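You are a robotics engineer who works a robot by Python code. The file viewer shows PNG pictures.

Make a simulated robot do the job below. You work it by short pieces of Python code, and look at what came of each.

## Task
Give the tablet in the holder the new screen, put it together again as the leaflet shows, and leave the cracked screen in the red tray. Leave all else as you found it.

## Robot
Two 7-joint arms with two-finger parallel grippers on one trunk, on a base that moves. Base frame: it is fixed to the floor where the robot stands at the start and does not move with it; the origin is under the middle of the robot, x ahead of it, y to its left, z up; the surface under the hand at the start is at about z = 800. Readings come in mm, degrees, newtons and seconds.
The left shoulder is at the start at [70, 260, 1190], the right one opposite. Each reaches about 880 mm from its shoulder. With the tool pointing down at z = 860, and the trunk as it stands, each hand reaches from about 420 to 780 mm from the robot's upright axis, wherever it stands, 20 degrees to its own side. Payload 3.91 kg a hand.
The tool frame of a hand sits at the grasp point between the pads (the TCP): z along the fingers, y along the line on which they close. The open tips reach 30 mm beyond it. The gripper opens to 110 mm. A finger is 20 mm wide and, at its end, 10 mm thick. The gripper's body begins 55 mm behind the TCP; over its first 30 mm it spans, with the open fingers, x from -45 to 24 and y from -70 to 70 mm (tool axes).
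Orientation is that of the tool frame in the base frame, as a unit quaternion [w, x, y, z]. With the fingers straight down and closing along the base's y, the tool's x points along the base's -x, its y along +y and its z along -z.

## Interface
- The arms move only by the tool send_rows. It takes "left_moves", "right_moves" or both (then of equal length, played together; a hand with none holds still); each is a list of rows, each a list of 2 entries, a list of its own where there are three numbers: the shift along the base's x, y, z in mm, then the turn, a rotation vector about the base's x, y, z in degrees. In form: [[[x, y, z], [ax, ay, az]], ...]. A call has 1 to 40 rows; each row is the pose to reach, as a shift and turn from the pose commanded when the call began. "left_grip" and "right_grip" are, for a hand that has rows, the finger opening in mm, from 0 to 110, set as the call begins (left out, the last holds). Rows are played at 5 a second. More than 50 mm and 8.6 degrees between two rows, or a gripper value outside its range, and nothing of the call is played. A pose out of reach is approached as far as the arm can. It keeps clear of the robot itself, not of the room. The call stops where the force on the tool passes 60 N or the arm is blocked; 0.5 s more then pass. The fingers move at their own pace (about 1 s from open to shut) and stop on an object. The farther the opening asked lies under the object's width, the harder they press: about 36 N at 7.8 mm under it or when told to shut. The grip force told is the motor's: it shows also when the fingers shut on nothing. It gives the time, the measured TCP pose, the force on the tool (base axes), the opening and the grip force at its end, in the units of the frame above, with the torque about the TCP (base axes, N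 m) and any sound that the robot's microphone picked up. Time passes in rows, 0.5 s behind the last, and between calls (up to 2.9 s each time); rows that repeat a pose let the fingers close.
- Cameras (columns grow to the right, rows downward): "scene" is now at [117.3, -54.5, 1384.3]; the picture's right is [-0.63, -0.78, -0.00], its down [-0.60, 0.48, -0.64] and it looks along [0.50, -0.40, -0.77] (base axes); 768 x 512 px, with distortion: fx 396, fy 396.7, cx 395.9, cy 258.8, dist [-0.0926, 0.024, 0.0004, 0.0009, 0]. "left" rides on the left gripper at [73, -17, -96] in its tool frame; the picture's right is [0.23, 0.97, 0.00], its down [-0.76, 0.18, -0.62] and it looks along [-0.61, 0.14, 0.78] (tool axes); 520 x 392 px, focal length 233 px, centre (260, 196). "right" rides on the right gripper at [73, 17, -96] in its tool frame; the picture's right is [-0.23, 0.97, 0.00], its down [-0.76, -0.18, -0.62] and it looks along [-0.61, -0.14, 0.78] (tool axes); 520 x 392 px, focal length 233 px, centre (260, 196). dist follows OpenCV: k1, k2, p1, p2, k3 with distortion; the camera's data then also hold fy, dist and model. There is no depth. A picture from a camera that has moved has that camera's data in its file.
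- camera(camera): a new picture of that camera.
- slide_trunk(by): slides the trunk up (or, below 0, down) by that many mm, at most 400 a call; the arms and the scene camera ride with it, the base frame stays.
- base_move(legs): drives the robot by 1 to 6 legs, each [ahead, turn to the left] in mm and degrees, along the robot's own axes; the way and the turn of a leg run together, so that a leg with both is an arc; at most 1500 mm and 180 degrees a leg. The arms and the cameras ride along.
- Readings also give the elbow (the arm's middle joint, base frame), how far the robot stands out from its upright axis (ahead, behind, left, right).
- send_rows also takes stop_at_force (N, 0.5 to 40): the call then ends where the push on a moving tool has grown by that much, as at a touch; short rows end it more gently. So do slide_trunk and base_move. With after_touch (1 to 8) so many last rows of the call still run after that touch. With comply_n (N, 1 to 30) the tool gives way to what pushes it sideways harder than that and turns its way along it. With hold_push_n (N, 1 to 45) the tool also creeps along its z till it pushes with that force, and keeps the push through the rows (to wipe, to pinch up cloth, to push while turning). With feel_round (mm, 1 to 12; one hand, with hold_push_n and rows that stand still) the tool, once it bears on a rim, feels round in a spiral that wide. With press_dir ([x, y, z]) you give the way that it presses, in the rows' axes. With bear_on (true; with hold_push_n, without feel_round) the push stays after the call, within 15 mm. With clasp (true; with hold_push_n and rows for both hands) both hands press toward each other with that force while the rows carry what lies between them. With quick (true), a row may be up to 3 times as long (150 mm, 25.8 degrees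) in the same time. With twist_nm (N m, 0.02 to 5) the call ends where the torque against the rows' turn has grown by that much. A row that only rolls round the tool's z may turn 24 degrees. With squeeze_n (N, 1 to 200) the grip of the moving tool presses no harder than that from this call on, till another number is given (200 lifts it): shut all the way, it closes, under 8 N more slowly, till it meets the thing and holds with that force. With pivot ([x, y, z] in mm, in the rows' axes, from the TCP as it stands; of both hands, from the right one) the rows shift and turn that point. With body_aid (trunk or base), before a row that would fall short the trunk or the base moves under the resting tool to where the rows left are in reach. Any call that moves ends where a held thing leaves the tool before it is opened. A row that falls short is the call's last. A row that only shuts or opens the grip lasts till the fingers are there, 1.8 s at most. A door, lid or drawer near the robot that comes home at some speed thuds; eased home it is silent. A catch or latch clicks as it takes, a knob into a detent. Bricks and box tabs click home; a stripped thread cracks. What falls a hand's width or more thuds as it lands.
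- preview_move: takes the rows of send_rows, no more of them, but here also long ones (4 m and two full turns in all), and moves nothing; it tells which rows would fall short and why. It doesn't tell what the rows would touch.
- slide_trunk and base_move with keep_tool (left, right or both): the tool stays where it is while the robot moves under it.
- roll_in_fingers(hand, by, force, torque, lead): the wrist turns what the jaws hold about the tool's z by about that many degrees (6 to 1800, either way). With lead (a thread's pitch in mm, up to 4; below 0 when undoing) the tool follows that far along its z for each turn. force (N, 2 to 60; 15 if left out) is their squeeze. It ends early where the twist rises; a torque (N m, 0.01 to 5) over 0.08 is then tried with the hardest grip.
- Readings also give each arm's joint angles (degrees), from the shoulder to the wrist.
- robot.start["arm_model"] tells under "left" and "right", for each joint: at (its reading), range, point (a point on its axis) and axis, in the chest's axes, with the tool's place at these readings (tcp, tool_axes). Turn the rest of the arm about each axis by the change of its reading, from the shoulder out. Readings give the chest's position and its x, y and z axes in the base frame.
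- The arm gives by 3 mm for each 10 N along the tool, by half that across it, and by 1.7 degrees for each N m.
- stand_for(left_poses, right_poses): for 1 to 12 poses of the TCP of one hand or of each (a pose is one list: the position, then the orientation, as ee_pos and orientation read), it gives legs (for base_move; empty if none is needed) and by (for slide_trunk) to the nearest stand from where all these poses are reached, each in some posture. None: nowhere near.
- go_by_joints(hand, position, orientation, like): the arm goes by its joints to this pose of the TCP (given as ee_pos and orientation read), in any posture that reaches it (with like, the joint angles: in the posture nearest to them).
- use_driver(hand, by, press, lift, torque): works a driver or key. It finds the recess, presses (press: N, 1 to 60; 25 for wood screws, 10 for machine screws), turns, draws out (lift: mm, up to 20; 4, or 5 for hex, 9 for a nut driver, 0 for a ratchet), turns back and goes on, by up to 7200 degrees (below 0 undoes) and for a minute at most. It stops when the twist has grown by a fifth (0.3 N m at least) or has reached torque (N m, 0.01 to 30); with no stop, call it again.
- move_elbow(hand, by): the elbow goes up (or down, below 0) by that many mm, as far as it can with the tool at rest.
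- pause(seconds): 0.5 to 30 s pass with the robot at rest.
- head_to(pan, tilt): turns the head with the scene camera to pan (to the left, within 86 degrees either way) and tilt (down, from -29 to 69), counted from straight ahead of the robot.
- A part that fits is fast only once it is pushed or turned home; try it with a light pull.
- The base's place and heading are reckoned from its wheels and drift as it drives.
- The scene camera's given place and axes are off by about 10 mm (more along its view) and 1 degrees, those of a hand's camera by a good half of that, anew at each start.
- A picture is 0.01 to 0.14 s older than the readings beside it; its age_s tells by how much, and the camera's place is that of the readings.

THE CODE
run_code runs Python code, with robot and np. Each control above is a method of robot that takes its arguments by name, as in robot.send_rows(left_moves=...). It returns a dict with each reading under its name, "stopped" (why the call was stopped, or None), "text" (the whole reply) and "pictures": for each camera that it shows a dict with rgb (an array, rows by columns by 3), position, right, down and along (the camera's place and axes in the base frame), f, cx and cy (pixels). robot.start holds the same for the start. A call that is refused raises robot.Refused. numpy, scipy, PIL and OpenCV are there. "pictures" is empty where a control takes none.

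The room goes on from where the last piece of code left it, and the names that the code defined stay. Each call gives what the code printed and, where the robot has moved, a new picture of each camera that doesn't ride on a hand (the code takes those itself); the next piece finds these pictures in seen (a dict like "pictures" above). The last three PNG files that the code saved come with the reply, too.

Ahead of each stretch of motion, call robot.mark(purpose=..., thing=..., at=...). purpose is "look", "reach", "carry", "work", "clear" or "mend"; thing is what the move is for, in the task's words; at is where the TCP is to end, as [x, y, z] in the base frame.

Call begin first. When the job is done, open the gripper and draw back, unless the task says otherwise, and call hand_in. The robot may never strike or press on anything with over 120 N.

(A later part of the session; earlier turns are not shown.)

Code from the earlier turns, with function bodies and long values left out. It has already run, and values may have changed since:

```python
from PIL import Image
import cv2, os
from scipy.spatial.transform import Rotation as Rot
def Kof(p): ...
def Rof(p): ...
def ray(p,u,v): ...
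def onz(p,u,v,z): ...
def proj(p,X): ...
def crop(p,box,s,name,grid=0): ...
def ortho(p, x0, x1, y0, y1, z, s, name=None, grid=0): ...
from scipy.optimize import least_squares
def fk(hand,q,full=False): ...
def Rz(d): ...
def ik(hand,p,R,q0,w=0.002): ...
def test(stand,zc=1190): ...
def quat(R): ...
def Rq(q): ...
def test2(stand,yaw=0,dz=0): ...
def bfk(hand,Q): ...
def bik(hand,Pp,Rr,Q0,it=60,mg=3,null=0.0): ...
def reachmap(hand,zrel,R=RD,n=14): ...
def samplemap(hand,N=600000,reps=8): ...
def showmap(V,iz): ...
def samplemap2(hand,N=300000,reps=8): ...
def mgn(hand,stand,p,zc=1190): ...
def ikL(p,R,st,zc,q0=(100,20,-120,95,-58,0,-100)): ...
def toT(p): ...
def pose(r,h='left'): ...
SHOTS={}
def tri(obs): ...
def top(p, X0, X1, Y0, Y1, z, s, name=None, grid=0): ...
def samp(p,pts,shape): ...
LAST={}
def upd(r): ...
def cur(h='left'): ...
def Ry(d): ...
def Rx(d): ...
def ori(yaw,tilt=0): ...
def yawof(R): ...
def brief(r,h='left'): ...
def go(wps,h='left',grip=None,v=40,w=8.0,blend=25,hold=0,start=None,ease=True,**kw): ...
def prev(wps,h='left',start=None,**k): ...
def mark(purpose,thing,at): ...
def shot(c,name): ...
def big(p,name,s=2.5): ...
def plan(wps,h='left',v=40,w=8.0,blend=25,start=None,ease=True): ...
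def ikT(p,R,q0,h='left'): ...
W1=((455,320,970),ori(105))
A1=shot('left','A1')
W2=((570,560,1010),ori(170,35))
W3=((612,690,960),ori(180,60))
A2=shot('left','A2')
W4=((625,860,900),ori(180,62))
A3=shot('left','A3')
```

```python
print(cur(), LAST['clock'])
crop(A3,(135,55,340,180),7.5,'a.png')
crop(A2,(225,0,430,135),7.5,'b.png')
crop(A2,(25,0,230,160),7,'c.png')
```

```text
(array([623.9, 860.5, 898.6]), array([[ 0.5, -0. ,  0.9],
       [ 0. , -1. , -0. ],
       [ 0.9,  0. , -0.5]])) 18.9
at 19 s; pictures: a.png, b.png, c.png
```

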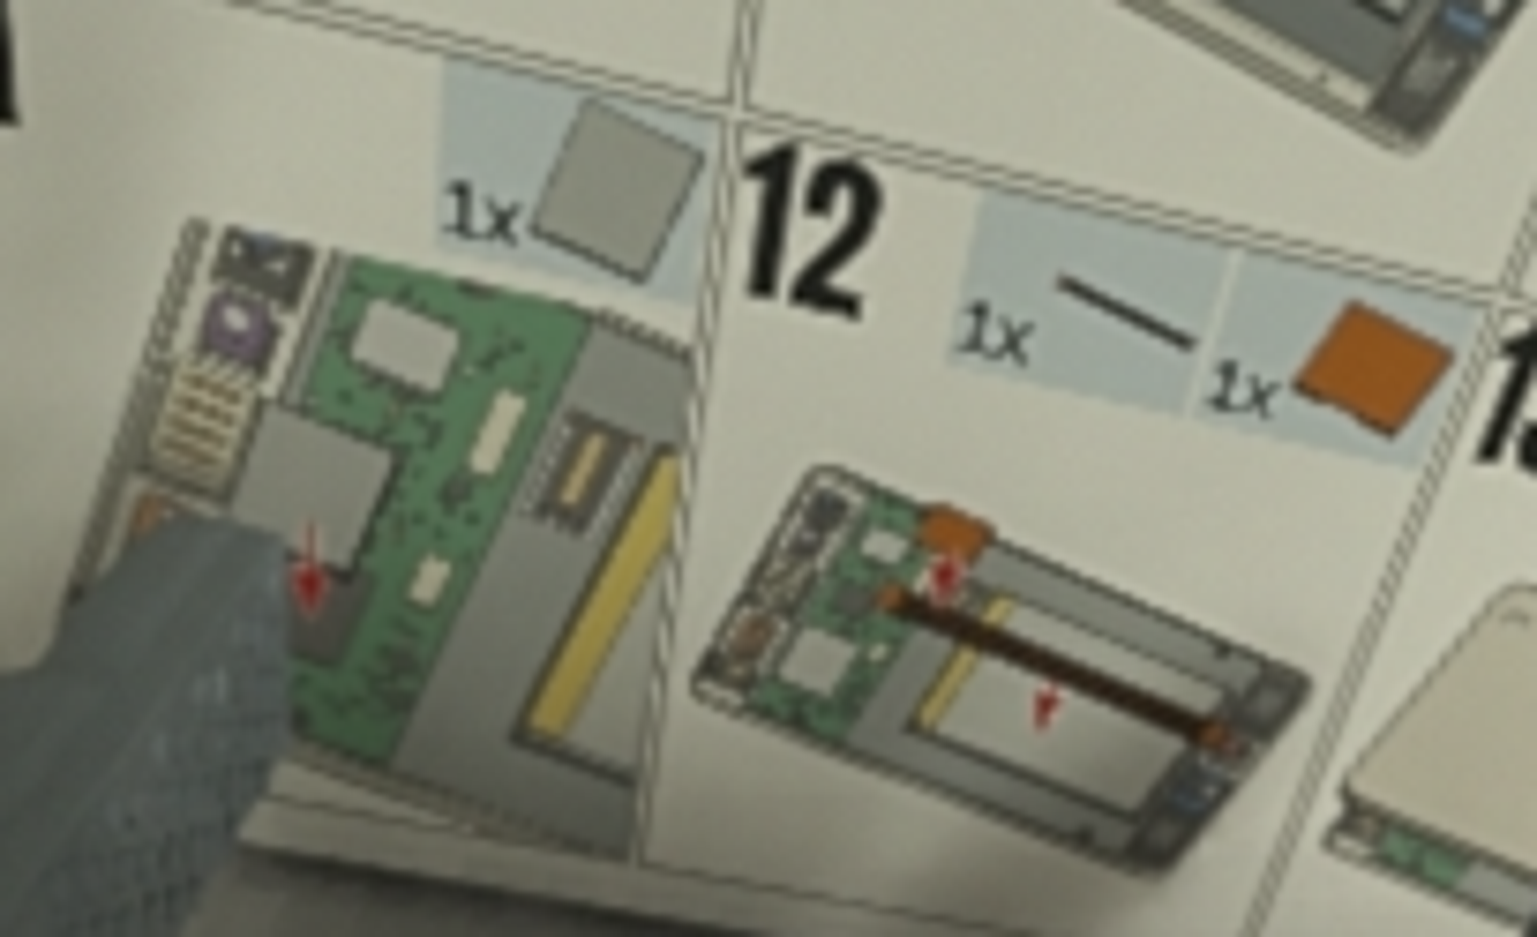

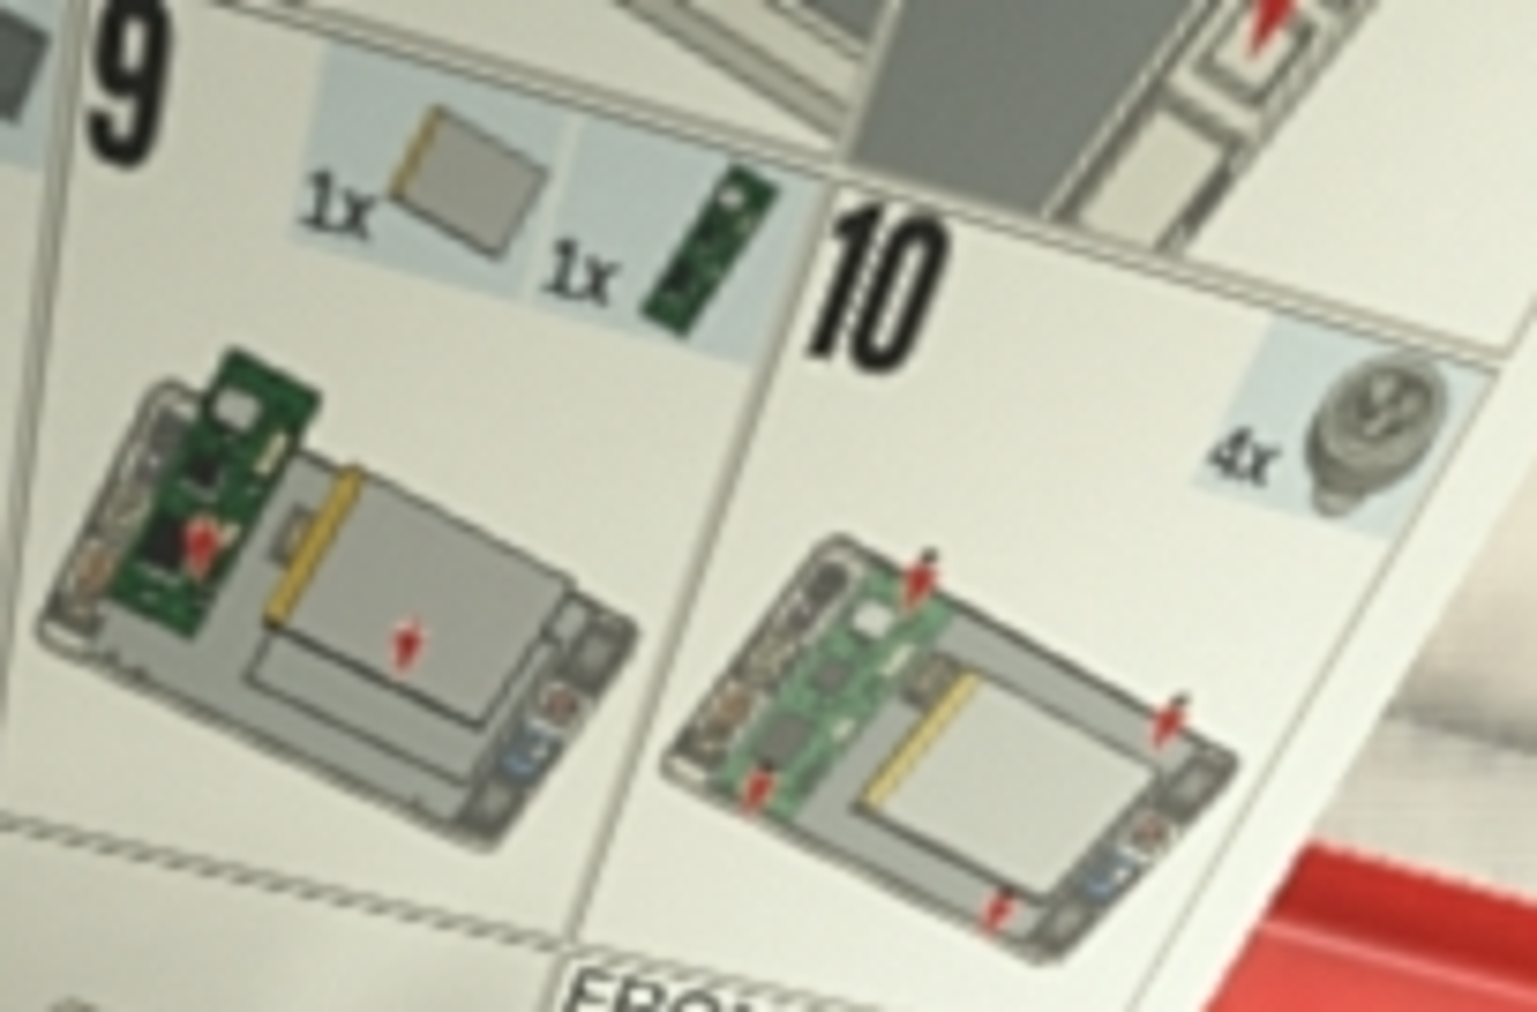

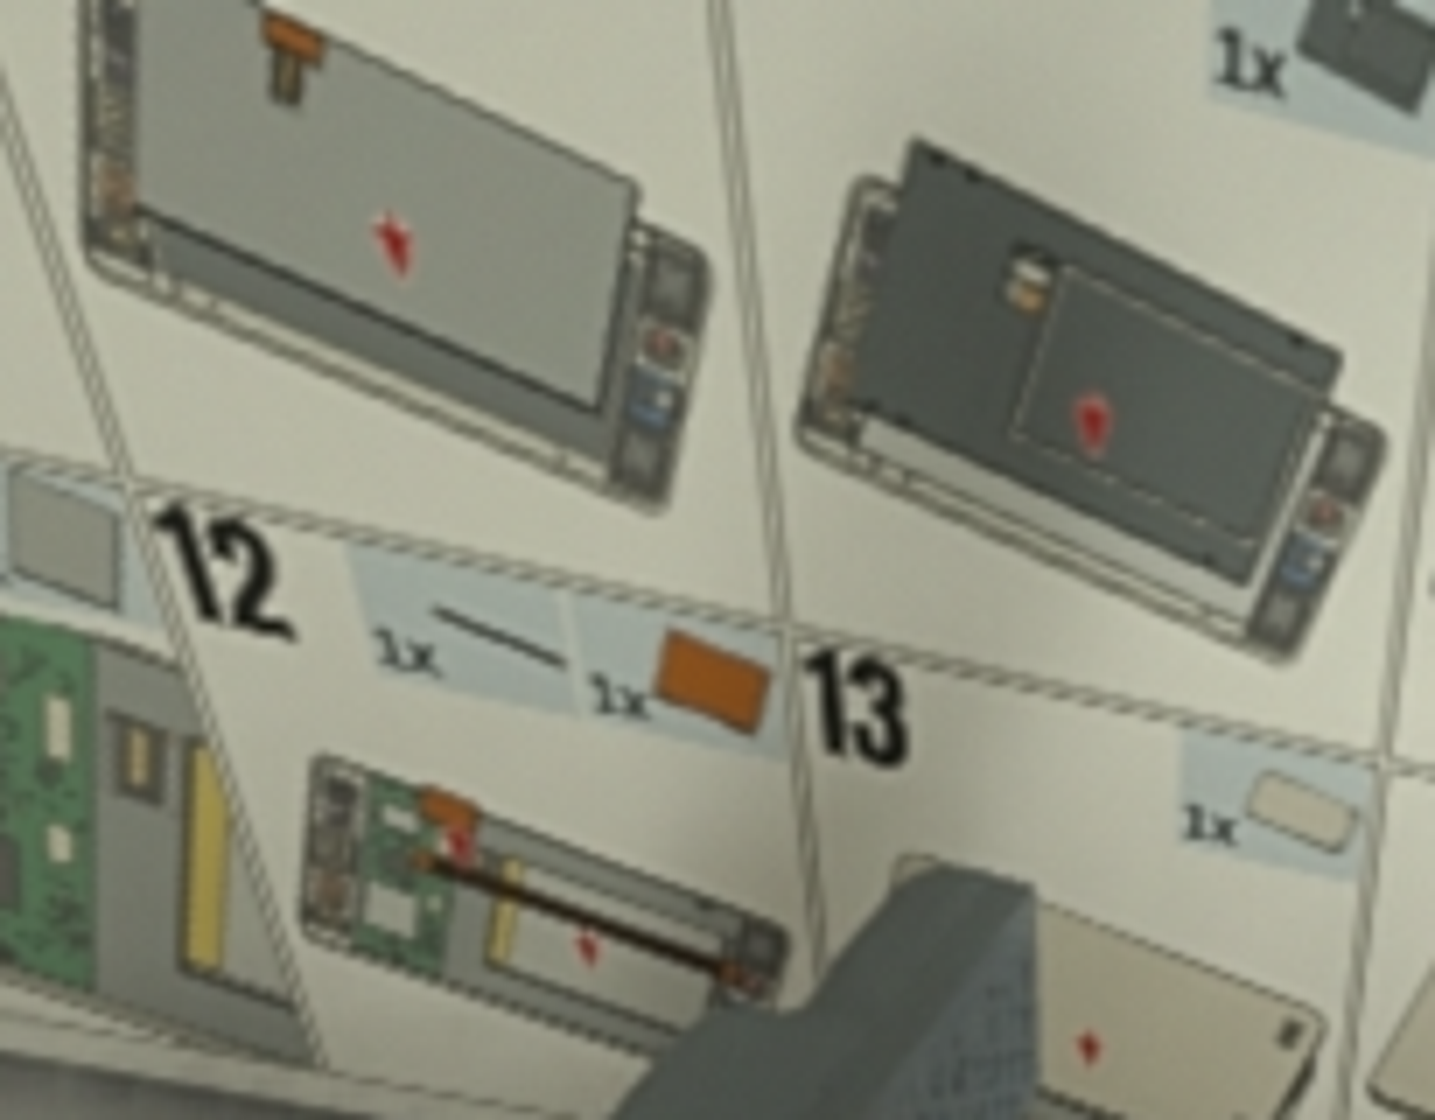

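```python
W5=((445,835,925),ori(250))
wp=[((550,850,935),ori(215,30)),W5]
prev(wp)
mark('reach','suction cup',W5[0])
r=go(wp,grip=60)
A4=shot('left','A4'); big(A4,'a.png',3)
```

```text
13 rows
every row is in reach
t=22.0 left T=[445.3 834.  926.2] yaw=249.8 z=[-0.001, 0.004, -1.0] F=[ 0.2 -0.7  0.4] M=[-0.0, -0.01, 0.01] w=60.0 gf=0.2 q=[99.3, 76.3, -120.5, 63.8, -71.6, 11.0, -29.0] stop=None
   left joints allow a turn about the tool's z of: [150.0, -200.0]
at 22 s; pictures: scene, a.png
```

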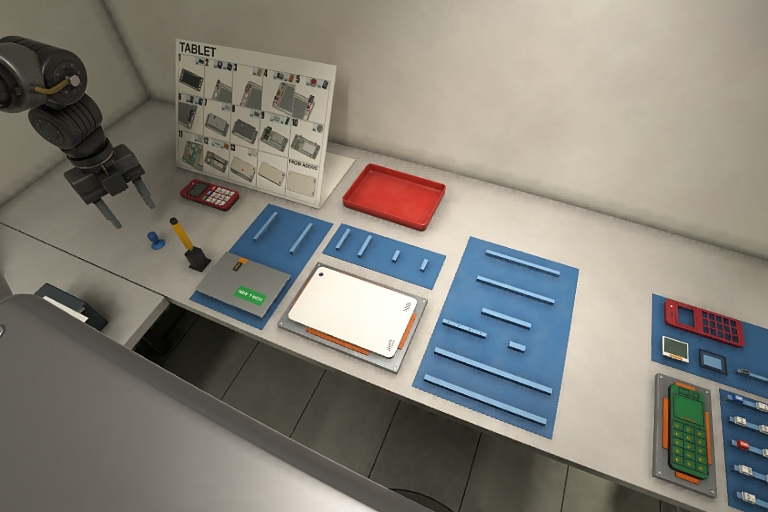

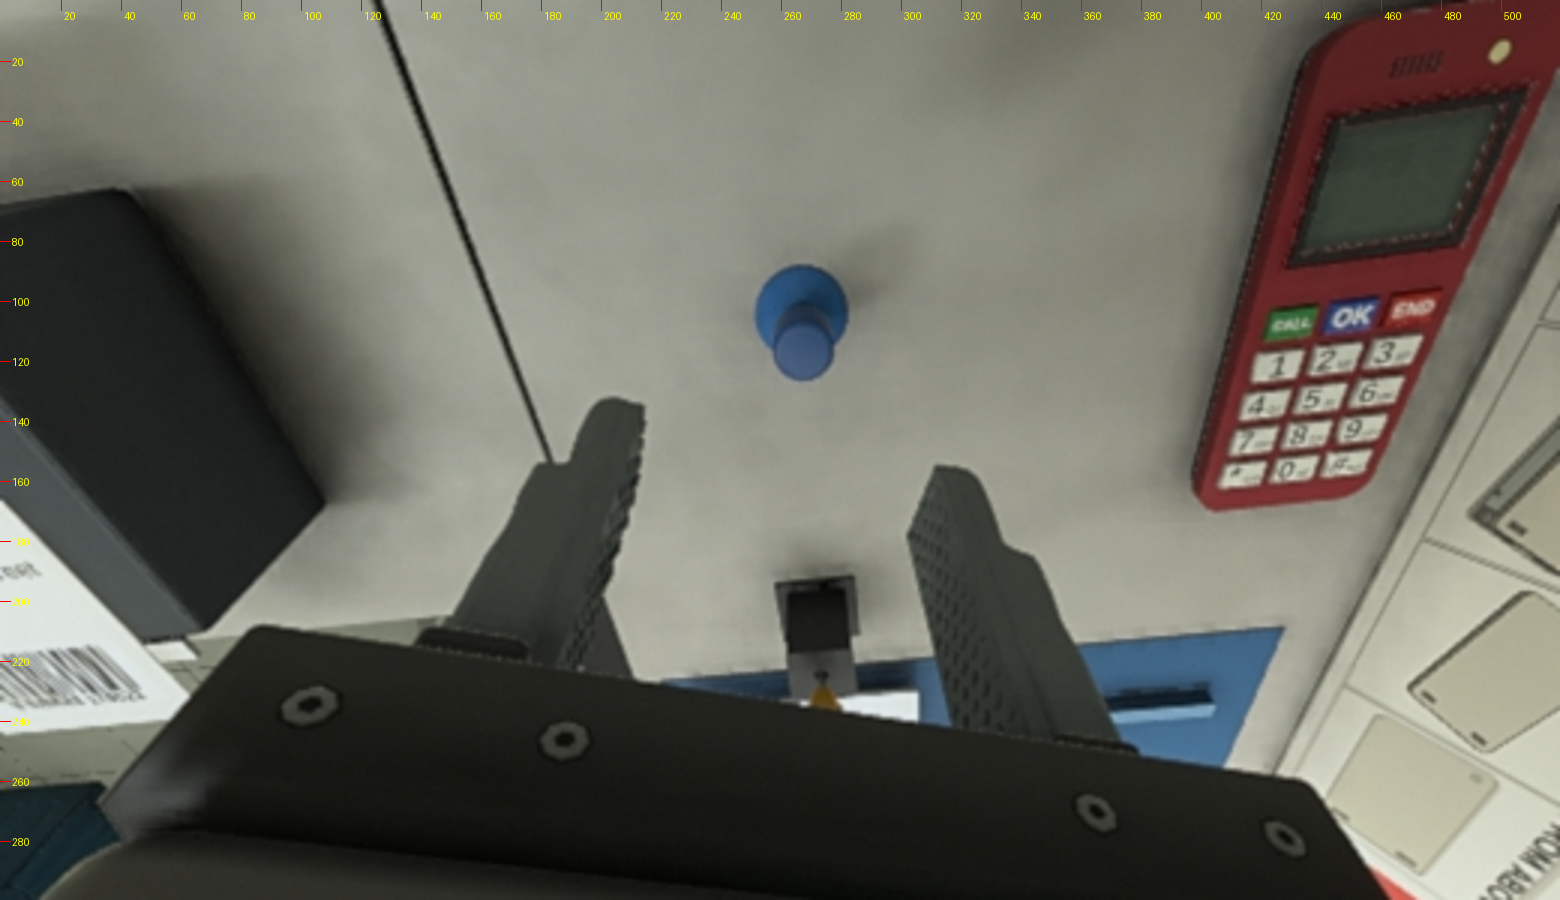

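```python
def sheet(items,name,half=12,s=12,cols=5):
    from PIL import ImageDraw
    W=2*half*s; rows=(len(items)+cols-1)//cols
    im=Image.new('RGB',(cols*(W+4),rows*(W+4)),(255,255,255))
    for i,(p,u,v,*lab) in enumerate(items):
        M=np.array([[1/s,0,u-half+0.5/s],[0,1/s,v-half+0.5/s]])
        a=cv2.warpAffine(p['rgb'],M,(W,W),flags=cv2.INTER_CUBIC|cv2.WARP_INVERSE_MAP)
        t=Image.fromarray(a); d=ImageDraw.Draw(t); c=W/2
        for k in (-1,1):
            d.line([(c+k*5,c),(c+k*16,c)],fill=(255,0,0)); d.line([(c,c+k*5),(c,c+k*16)],fill=(255,0,0))
        d.text((3,3),f"{' '.join(map(str,lab))} {u:.1f},{v:.1f}",fill=(255,255,0))
        im.paste(t,((i%cols)*(W+4),(i//cols)*(W+4)))
    im.save(name)
for p in (A1,A4):
    g=p['grip']/2
    print(proj(p,[p['tcp']+p['R']@np.array(a) for a in [(10,-g,30),(-10,-g,30),(10,g,30),(-10,g,30)]]))
    print(p['R'].T@(p['position']-p['tcp']), np.round(Rof(p)@p['R'],4).tolist())
sheet([(A3,172.5,126.5),(A3,347.5,162.5),(A3,336,184),(A4,214,134.5),(A4,311.3,154.6),(A4,301.8,178),(A1,67,156.5),(A2,251,209.7),(A4,427,208.3),(A2,60,191.2),(A3,219.3,216.7),(A4,499.2,16.3),(A1,44.5,176),(A2,339,205),(A3,500,225)],'a.png')
crop(A4,(235,75,305,245),7,'b.png',10)
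```

```text
[[169.8 133.5]
 [170.1 163.7]
 [350.2 171.2]
 [336.6 195.5]]
[ 74.4 -18.  -94. ] [[0.2267, 0.974, 0.0005], [-0.7607, 0.1774, -0.6244], [-0.6082, 0.1412, 0.7811]]
[[211.6 141. ]
 [208.3 170.1]
 [310.7 162.1]
 [299.8 187.9]]
[ 73.2 -16.  -93.9] [[0.2284, 0.9736, 0.0031], [-0.762, 0.1808, -0.6218], [-0.6059, 0.1396, 0.7832]]
at 22 s; pictures: a.png, b.png
```

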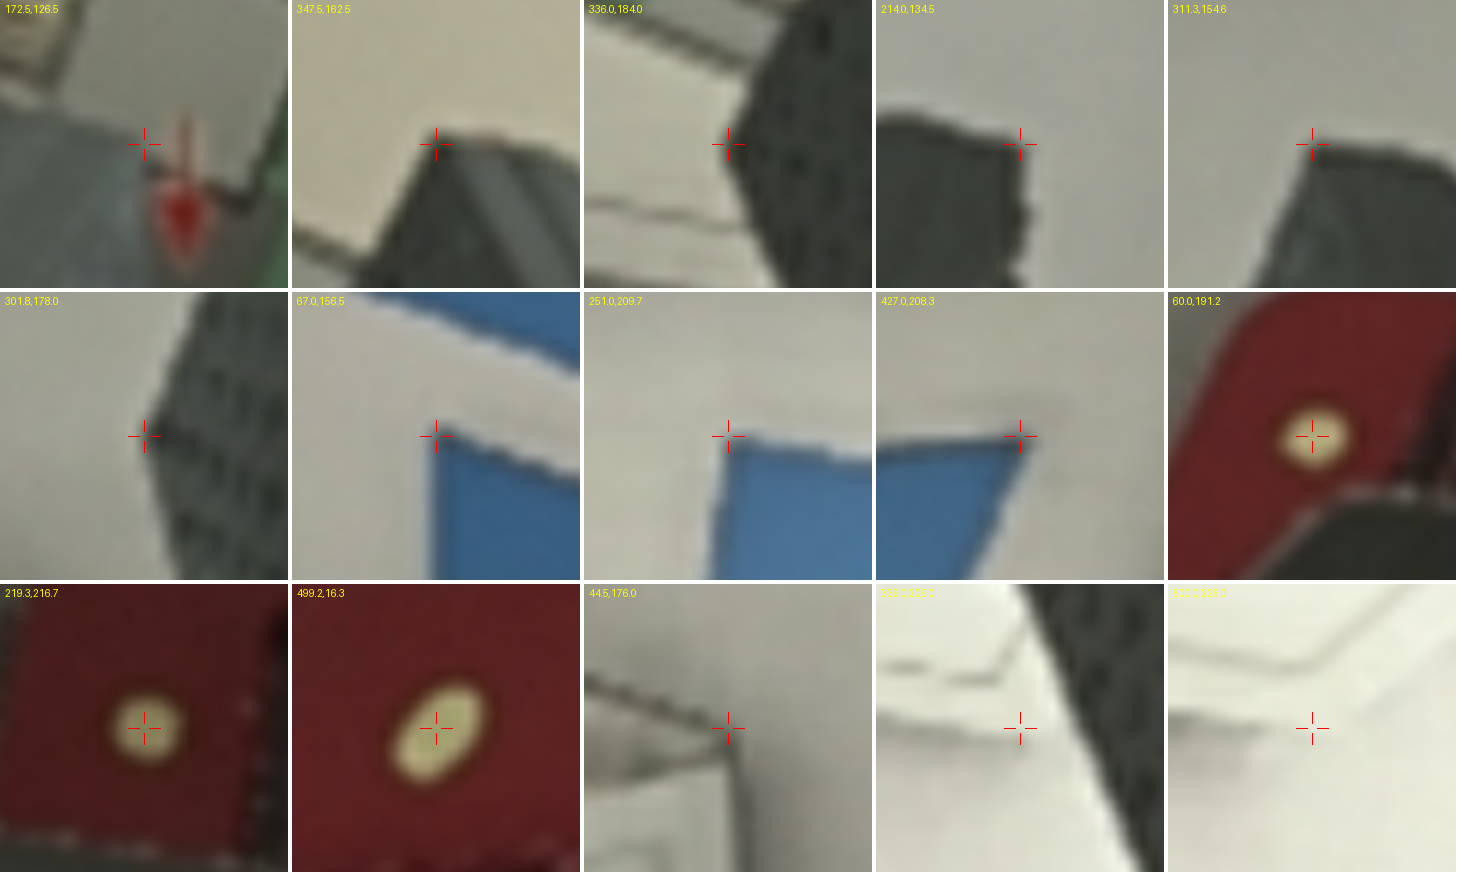

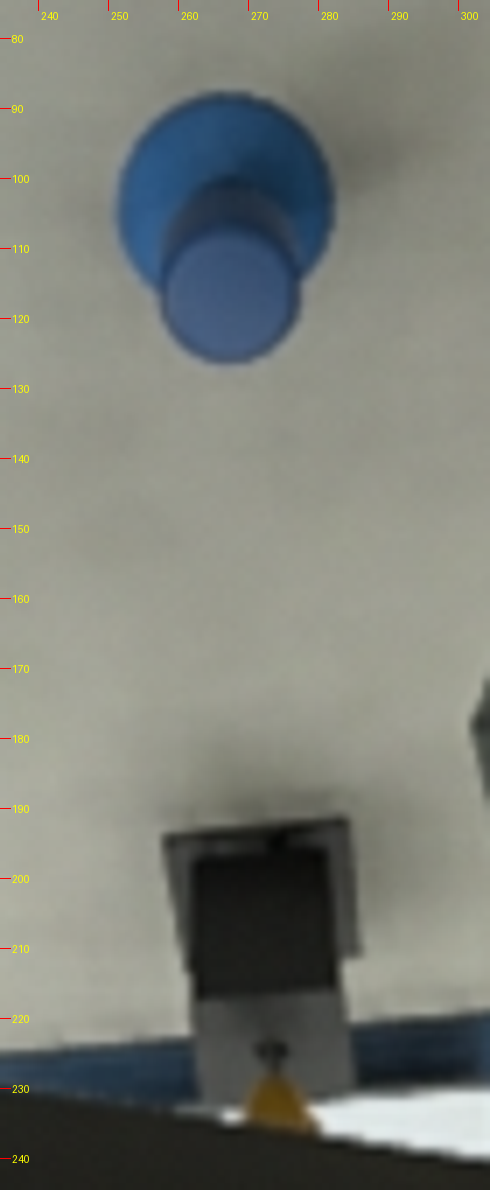

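```python
np.set_printoptions(precision=2,suppress=True)
cN=np.array([73.,-17,-96]); al=np.array([-0.6068,0.1416,0.7821]); al/=np.linalg.norm(al)
rt=np.array([0.2273,0.9738,0]); rt-=al*(rt@al); rt/=np.linalg.norm(rt); CN=np.array([rt,np.cross(al,rt),al])  # rows: cam axes in tool frame
def tcp_from_cam(p):
    R=Rof(p).T@CN; return np.array(p['position'])-R@cN,R
def avgpose(p):
    a,Ra=tcp_from_cam(p); b,Rb=p['tcp'],p['R']
    return (a+b)/2,Rot.from_matrix(np.array([Ra,Rb])).mean().as_matrix()
OBS={}; PRI={}; TOBS=[]
def ob(n,*a):
    for s_,u,v in a: OBS.setdefault(n,{})[s_]=(u,v)
CAL=dict(dc=np.zeros(3),dr=np.zeros(3)); PT={}; POSE={}
def camof(t,R,cal=None):
    cal=cal or CAL; C=Rot.from_rotvec(cal['dr']).as_matrix()@CN
    A=C@R.T; return dict(position=t+R@(cN+cal['dc']),right=A[0],down=A[1],along=A[2],f=233.4,cx=259.5,cy=195.5)
def cp(name):
    p=SHOTS[name]; t,R=POSE.get(name) or avgpose(p); c=camof(t,R); c['rgb']=p['rgb']; c['tcp']=t; c['R']=R; return c
def pin(c,X):
    d=np.array([c['right'],c['down'],c['along']])@(np.array(X)-c['position']); return np.array([c['cx']+c['f']*d[0]/d[2],c['cy']+c['f']*d[1]/d[2]])
def BA(verbose=True,sp=0.6,sr=0.12,spx=0.35):
    shots=sorted({s_ for o in OBS.values() for s_ in o}); names=list(OBS); base={s_:avgpose(SHOTS[s_]) for s_ in shots}
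    X0=[]
    for n in names:
        if n in PT: X0.append(PT[n])
        elif len(OBS[n])>1: X0.append(tri([(cp(s_),*uv) for s_,uv in OBS[n].items()])[0])
        else:
            s_,uv=next(iter(OBS[n].items())); X0.append(onz(cp(s_),*uv,810))
    groups=sorted({g for g in PRI.values() if isinstance(g,str)})
    x0=np.r_[CAL['dc'],np.degrees(CAL['dr']),10,30,0,np.zeros(6*len(shots)),np.ravel(X0),[810.]*len(groups)]
    ns=9+6*len(shots)
    def unpack(x):
        cal=dict(dc=x[:3],dr=np.radians(x[3:6])); ps={}
        for i,s_ in enumerate(shots):
            d=x[9+6*i:15+6*i]; ps[s_]=(base[s_][0]+d[:3],Rot.from_rotvec(np.radians(d[3:])).as_matrix()@base[s_][1])
        return cal,ps,dict(zip(names,x[ns:ns+3*len(names)].reshape(-1,3))),dict(zip(groups,x[ns+3*len(names):]))
    def f(x,rep=False):
        cal,ps,pt,gz=unpack(x); cams={s_:camof(*ps[s_],cal) for s_ in shots}; e=[x[:3]/5,x[3:6]/0.6,[(x[6]-10)/0.8,(x[7]-30)/0.7,x[8]/0.5]]
        e.append((x[9:ns].reshape(-1,6)/([sp]*3+[sr]*3)).ravel()); out=[]
        for n in names:
            for s_,uv in OBS[n].items():
                d=pin(cams[s_],pt[n])-uv; e.append(d/spx); out.append((n,s_,d))
            if n in PRI: e.append([(pt[n][2]-(gz[PRI[n]] if isinstance(PRI[n],str) else PRI[n]))/0.1])
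        c0=camof(np.zeros(3),np.eye(3),cal)
        for sx,sy,g,u,v in TOBS:
            d=pin(c0,[sx*x[6],sy*(g/2+x[8]),x[7]])-[u,v]; e.append(d/0.5); out.append(('tip',(sx,sy,g),d))
        return out if rep else np.concatenate(e)
    s=least_squares(f,x0,loss='soft_l1',f_scale=2.5)
    cal,ps,pt,gz=unpack(s.x); CAL.update(cal); POSE.update(ps); PT.update(pt)
    cov=np.linalg.pinv(s.jac.T@s.jac); sd=np.sqrt(np.diag(cov))
    if verbose:
        print('dc',s.x[:3],'+-',sd[:3],'dr',s.x[3:6],'+-',sd[3:6],'tip',s.x[6:9],'z',{k:round(v,2) for k,v in gz.items()})
        for n,s_,d in f(s.x,True):
            if np.abs(d).max()>0.7: print('  res',n,s_,d)
        if verbose>1:
            for i,n in enumerate(names): print(n,pt[n],'+-',sd[ns+3*i:ns+3*i+3])
            for i,s_ in enumerate(shots): print(s_,s.x[9+6*i:15+6*i])
TOBS+=[(1,-1,110,172.7,126.5),(1,1,110,347.3,161.6),(-1,1,110,335.6,184.2),(1,-1,60,214.5,134.3),(1,1,60,311,154.2),(-1,1,60,301.5,178)]
ob('smFR',('A1',66.7,155.9),('A2',250.8,209.8)); PRI['smFR']='mat'
ob('smFL',('A4',428.3,208.4)); PRI['smFL']='mat'
ob('dot',('A2',60.2,191.3),('A3',219.6,216.8),('A4',499.4,16.7))
crop(A2,(120,0,420,270),5,'a.png',10); crop(A3,(220,0,520,290),5,'b.png',10); crop(A4,(360,60,520,300),6,'c.png',10)
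BA(2)
```

```text
dc [-5.3  -4.79 -0.05] +- [1.12 0.76 1.45] dr [-0.51 -1.63 -0.98] +- [0.5  0.19 0.19] tip [ 8.95 32.36 -0.7 ] z {'mat': np.float64(619.88)}
  res tip (1, -1, 110) [-1.58 -0.86]
  res tip (1, -1, 60) [1.49 0.55]
smFR [717.34 645.62 619.88] +- [4.14 1.26 4.99]
smFL [809.06 498.9  619.88] +- [4.32 4.63 4.99]
dot [642.16 878.91 795.57] +- [1.24 0.78 2.  ]
A1 [-0.54  0.08 -0.19 -0.02  0.19  0.14]
A2 [-0.17  0.11  0.1  -0.01 -0.06  0.11]
A3 [ 1.53  0.5   0.36  0.04 -0.08 -0.01]
A4 [-0.41 -0.73 -0.27 -0.07  0.07 -0.08]
at 22 s; pictures: a.png, b.png, c.png
```

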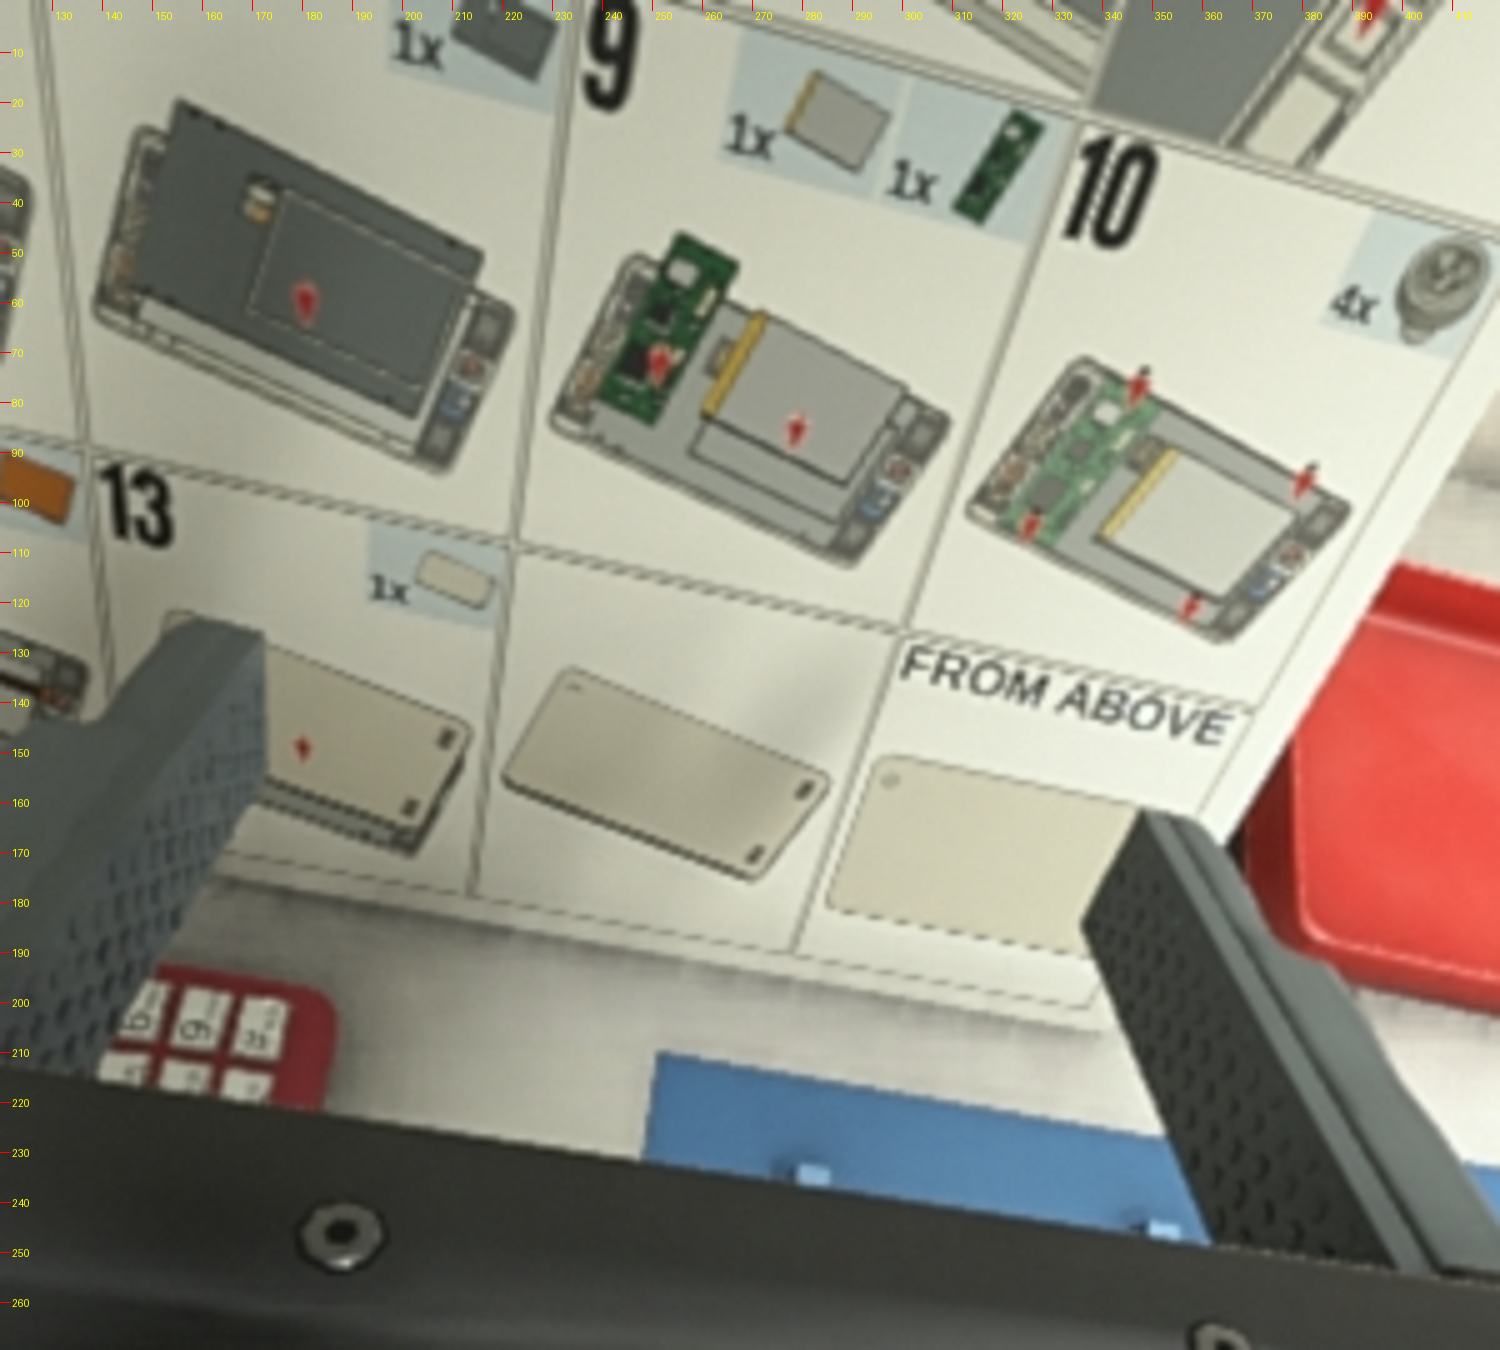

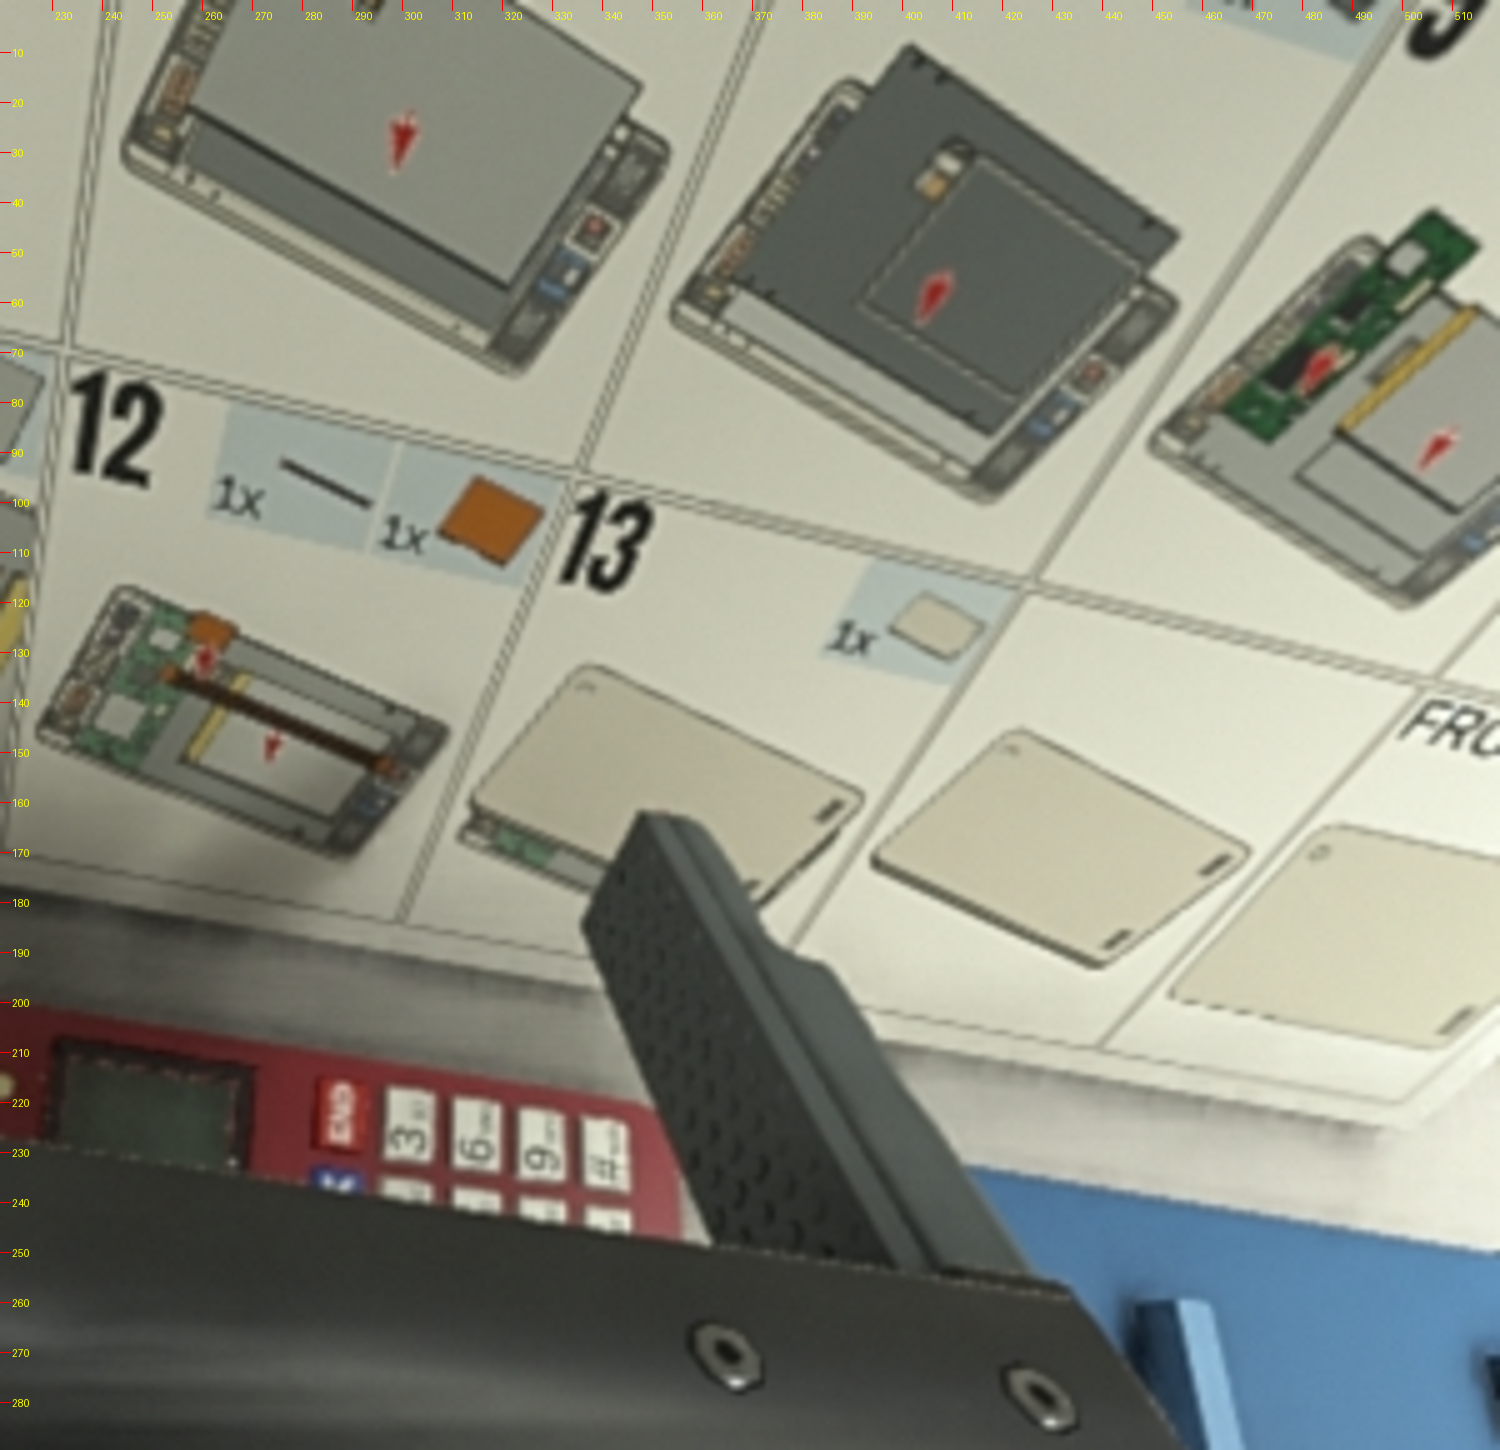

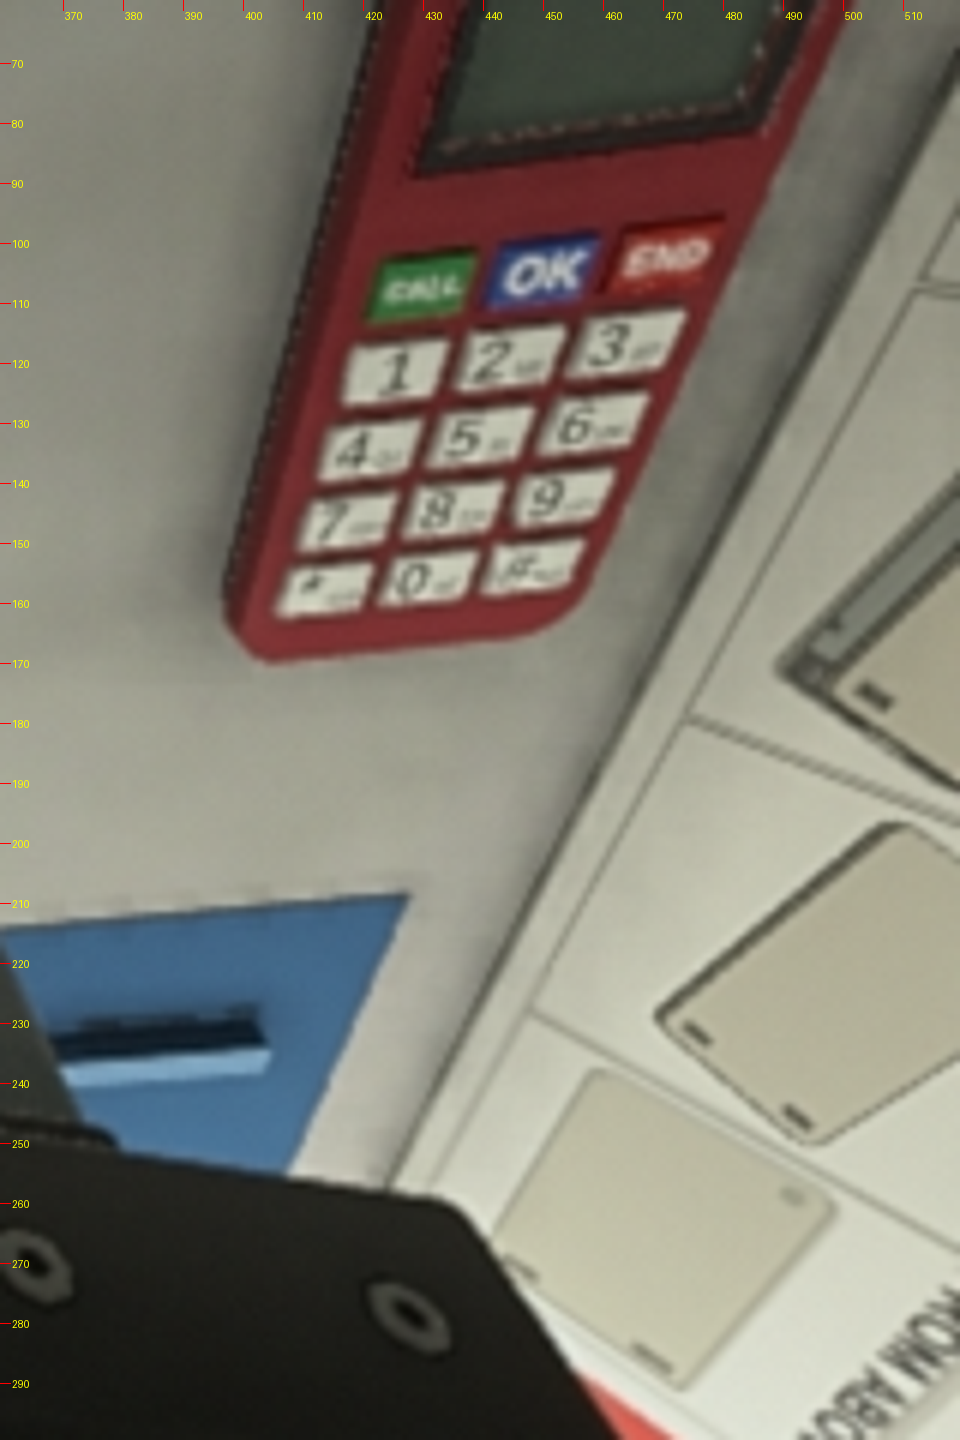

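```python
OBS.clear(); PT.clear(); POSE.clear(); CAL.update(dc=np.zeros(3),dr=np.zeros(3))
ob('smFR',('A1',66.7,155.9)); ob('smFL',('A4',428.3,208.4),('A2',250.8,209.8))
ob('dot',('A2',60.2,191.3),('A3',219.6,216.8),('A4',499.4,16.7))
ob('j45',('A2',278.3,190.2),('A3',439.5,209),('A4',447.5,227.8))
ob('j34',('A2',214,178.7),('A4',473.8,179.2))
ob('j23',('A3',299.5,184),('A4',513,107.5))
ob('lcam',('A2',297.7,155.6),('A3',483.4,170),('A4',491.5,258.8))
ob('x34',('A2',222.2,108.6),('A3',425.3,116.8)); ob('x23',('A2',137.8,90.3),('A3',335,94.3))
ob('key',('A2',172,205.3),('A3',340.5,230.4),('A4',448.2,154.3))
ob('lfr',('A2',337.4,201),('A3',500,220.2))
BA(2)
c=cp('A4'); 
for z in (790,795,800): print(z,onz(c,266.6,103.4,z+2), np.linalg.norm(onz(c,251.2,104,z+2)-onz(c,282.2,103,z+2)))
print(proj(cp('A1'),[PT['lfr'],PT['j45'],PT['lcam']]))
crop(A1,(0,60,140,280),6,'a.png',10); crop(A2,(380,200,520,300),8,'b.png',10)
```

```text
dc [ 2.05 -0.24 -7.03] +- [0.89 0.6  1.11] dr [ 0.78  0.54 -0.45] +- [0.23 0.22 0.16] tip [ 9.46 29.65  0.81] z {'mat': np.float64(800.1)}
smFR [646.16 506.18 800.1 ] +- [2.1  2.69 1.76]
smFL [646.65 676.17 800.1 ] +- [1.2  0.96 1.75]
dot [628.2  880.74 812.41] +- [1.31 0.6  1.92]
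j45 [675.   645.86 810.27] +- [1.23 1.06 1.65]
j34 [674.67 727.14 810.66] +- [1.26 0.8  1.64]
j23 [674.23 808.25 811.59] +- [1.51 0.77 2.  ]
lcam [701.32 637.61 856.18] +- [1.25 1.04 1.45]
x34 [717.92 727.14 885.94] +- [1.2  0.72 1.29]
x23 [718.82 807.39 885.38] +- [1.29 0.64 1.41]
key [632.4  766.45 813.05] +- [1.08 0.7  1.59]
lfr [674.69 565.45 810.14] +- [1.33 1.59 1.91]
A1 [-0.  0.  0.  0. -0. -0.]
A2 [-0.19 -0.06  0.26  0.04  0.   -0.02]
A3 [-0.16 -0.19 -0.33  0.01  0.02  0.02]
A4 [ 0.35  0.26  0.07 -0.01 -0.03  0.06]
790 [451.66 835.43 792.  ] 30.64293166198082
795 [451.75 837.01 797.  ] 29.99522859660666
800 [451.83 838.59 802.  ] 29.347525531232595
[[ 38.87 184.64]
 [ 42.   221.05]
 [ -4.79 234.93]]
at 22 s; pictures: a.png, b.png
```

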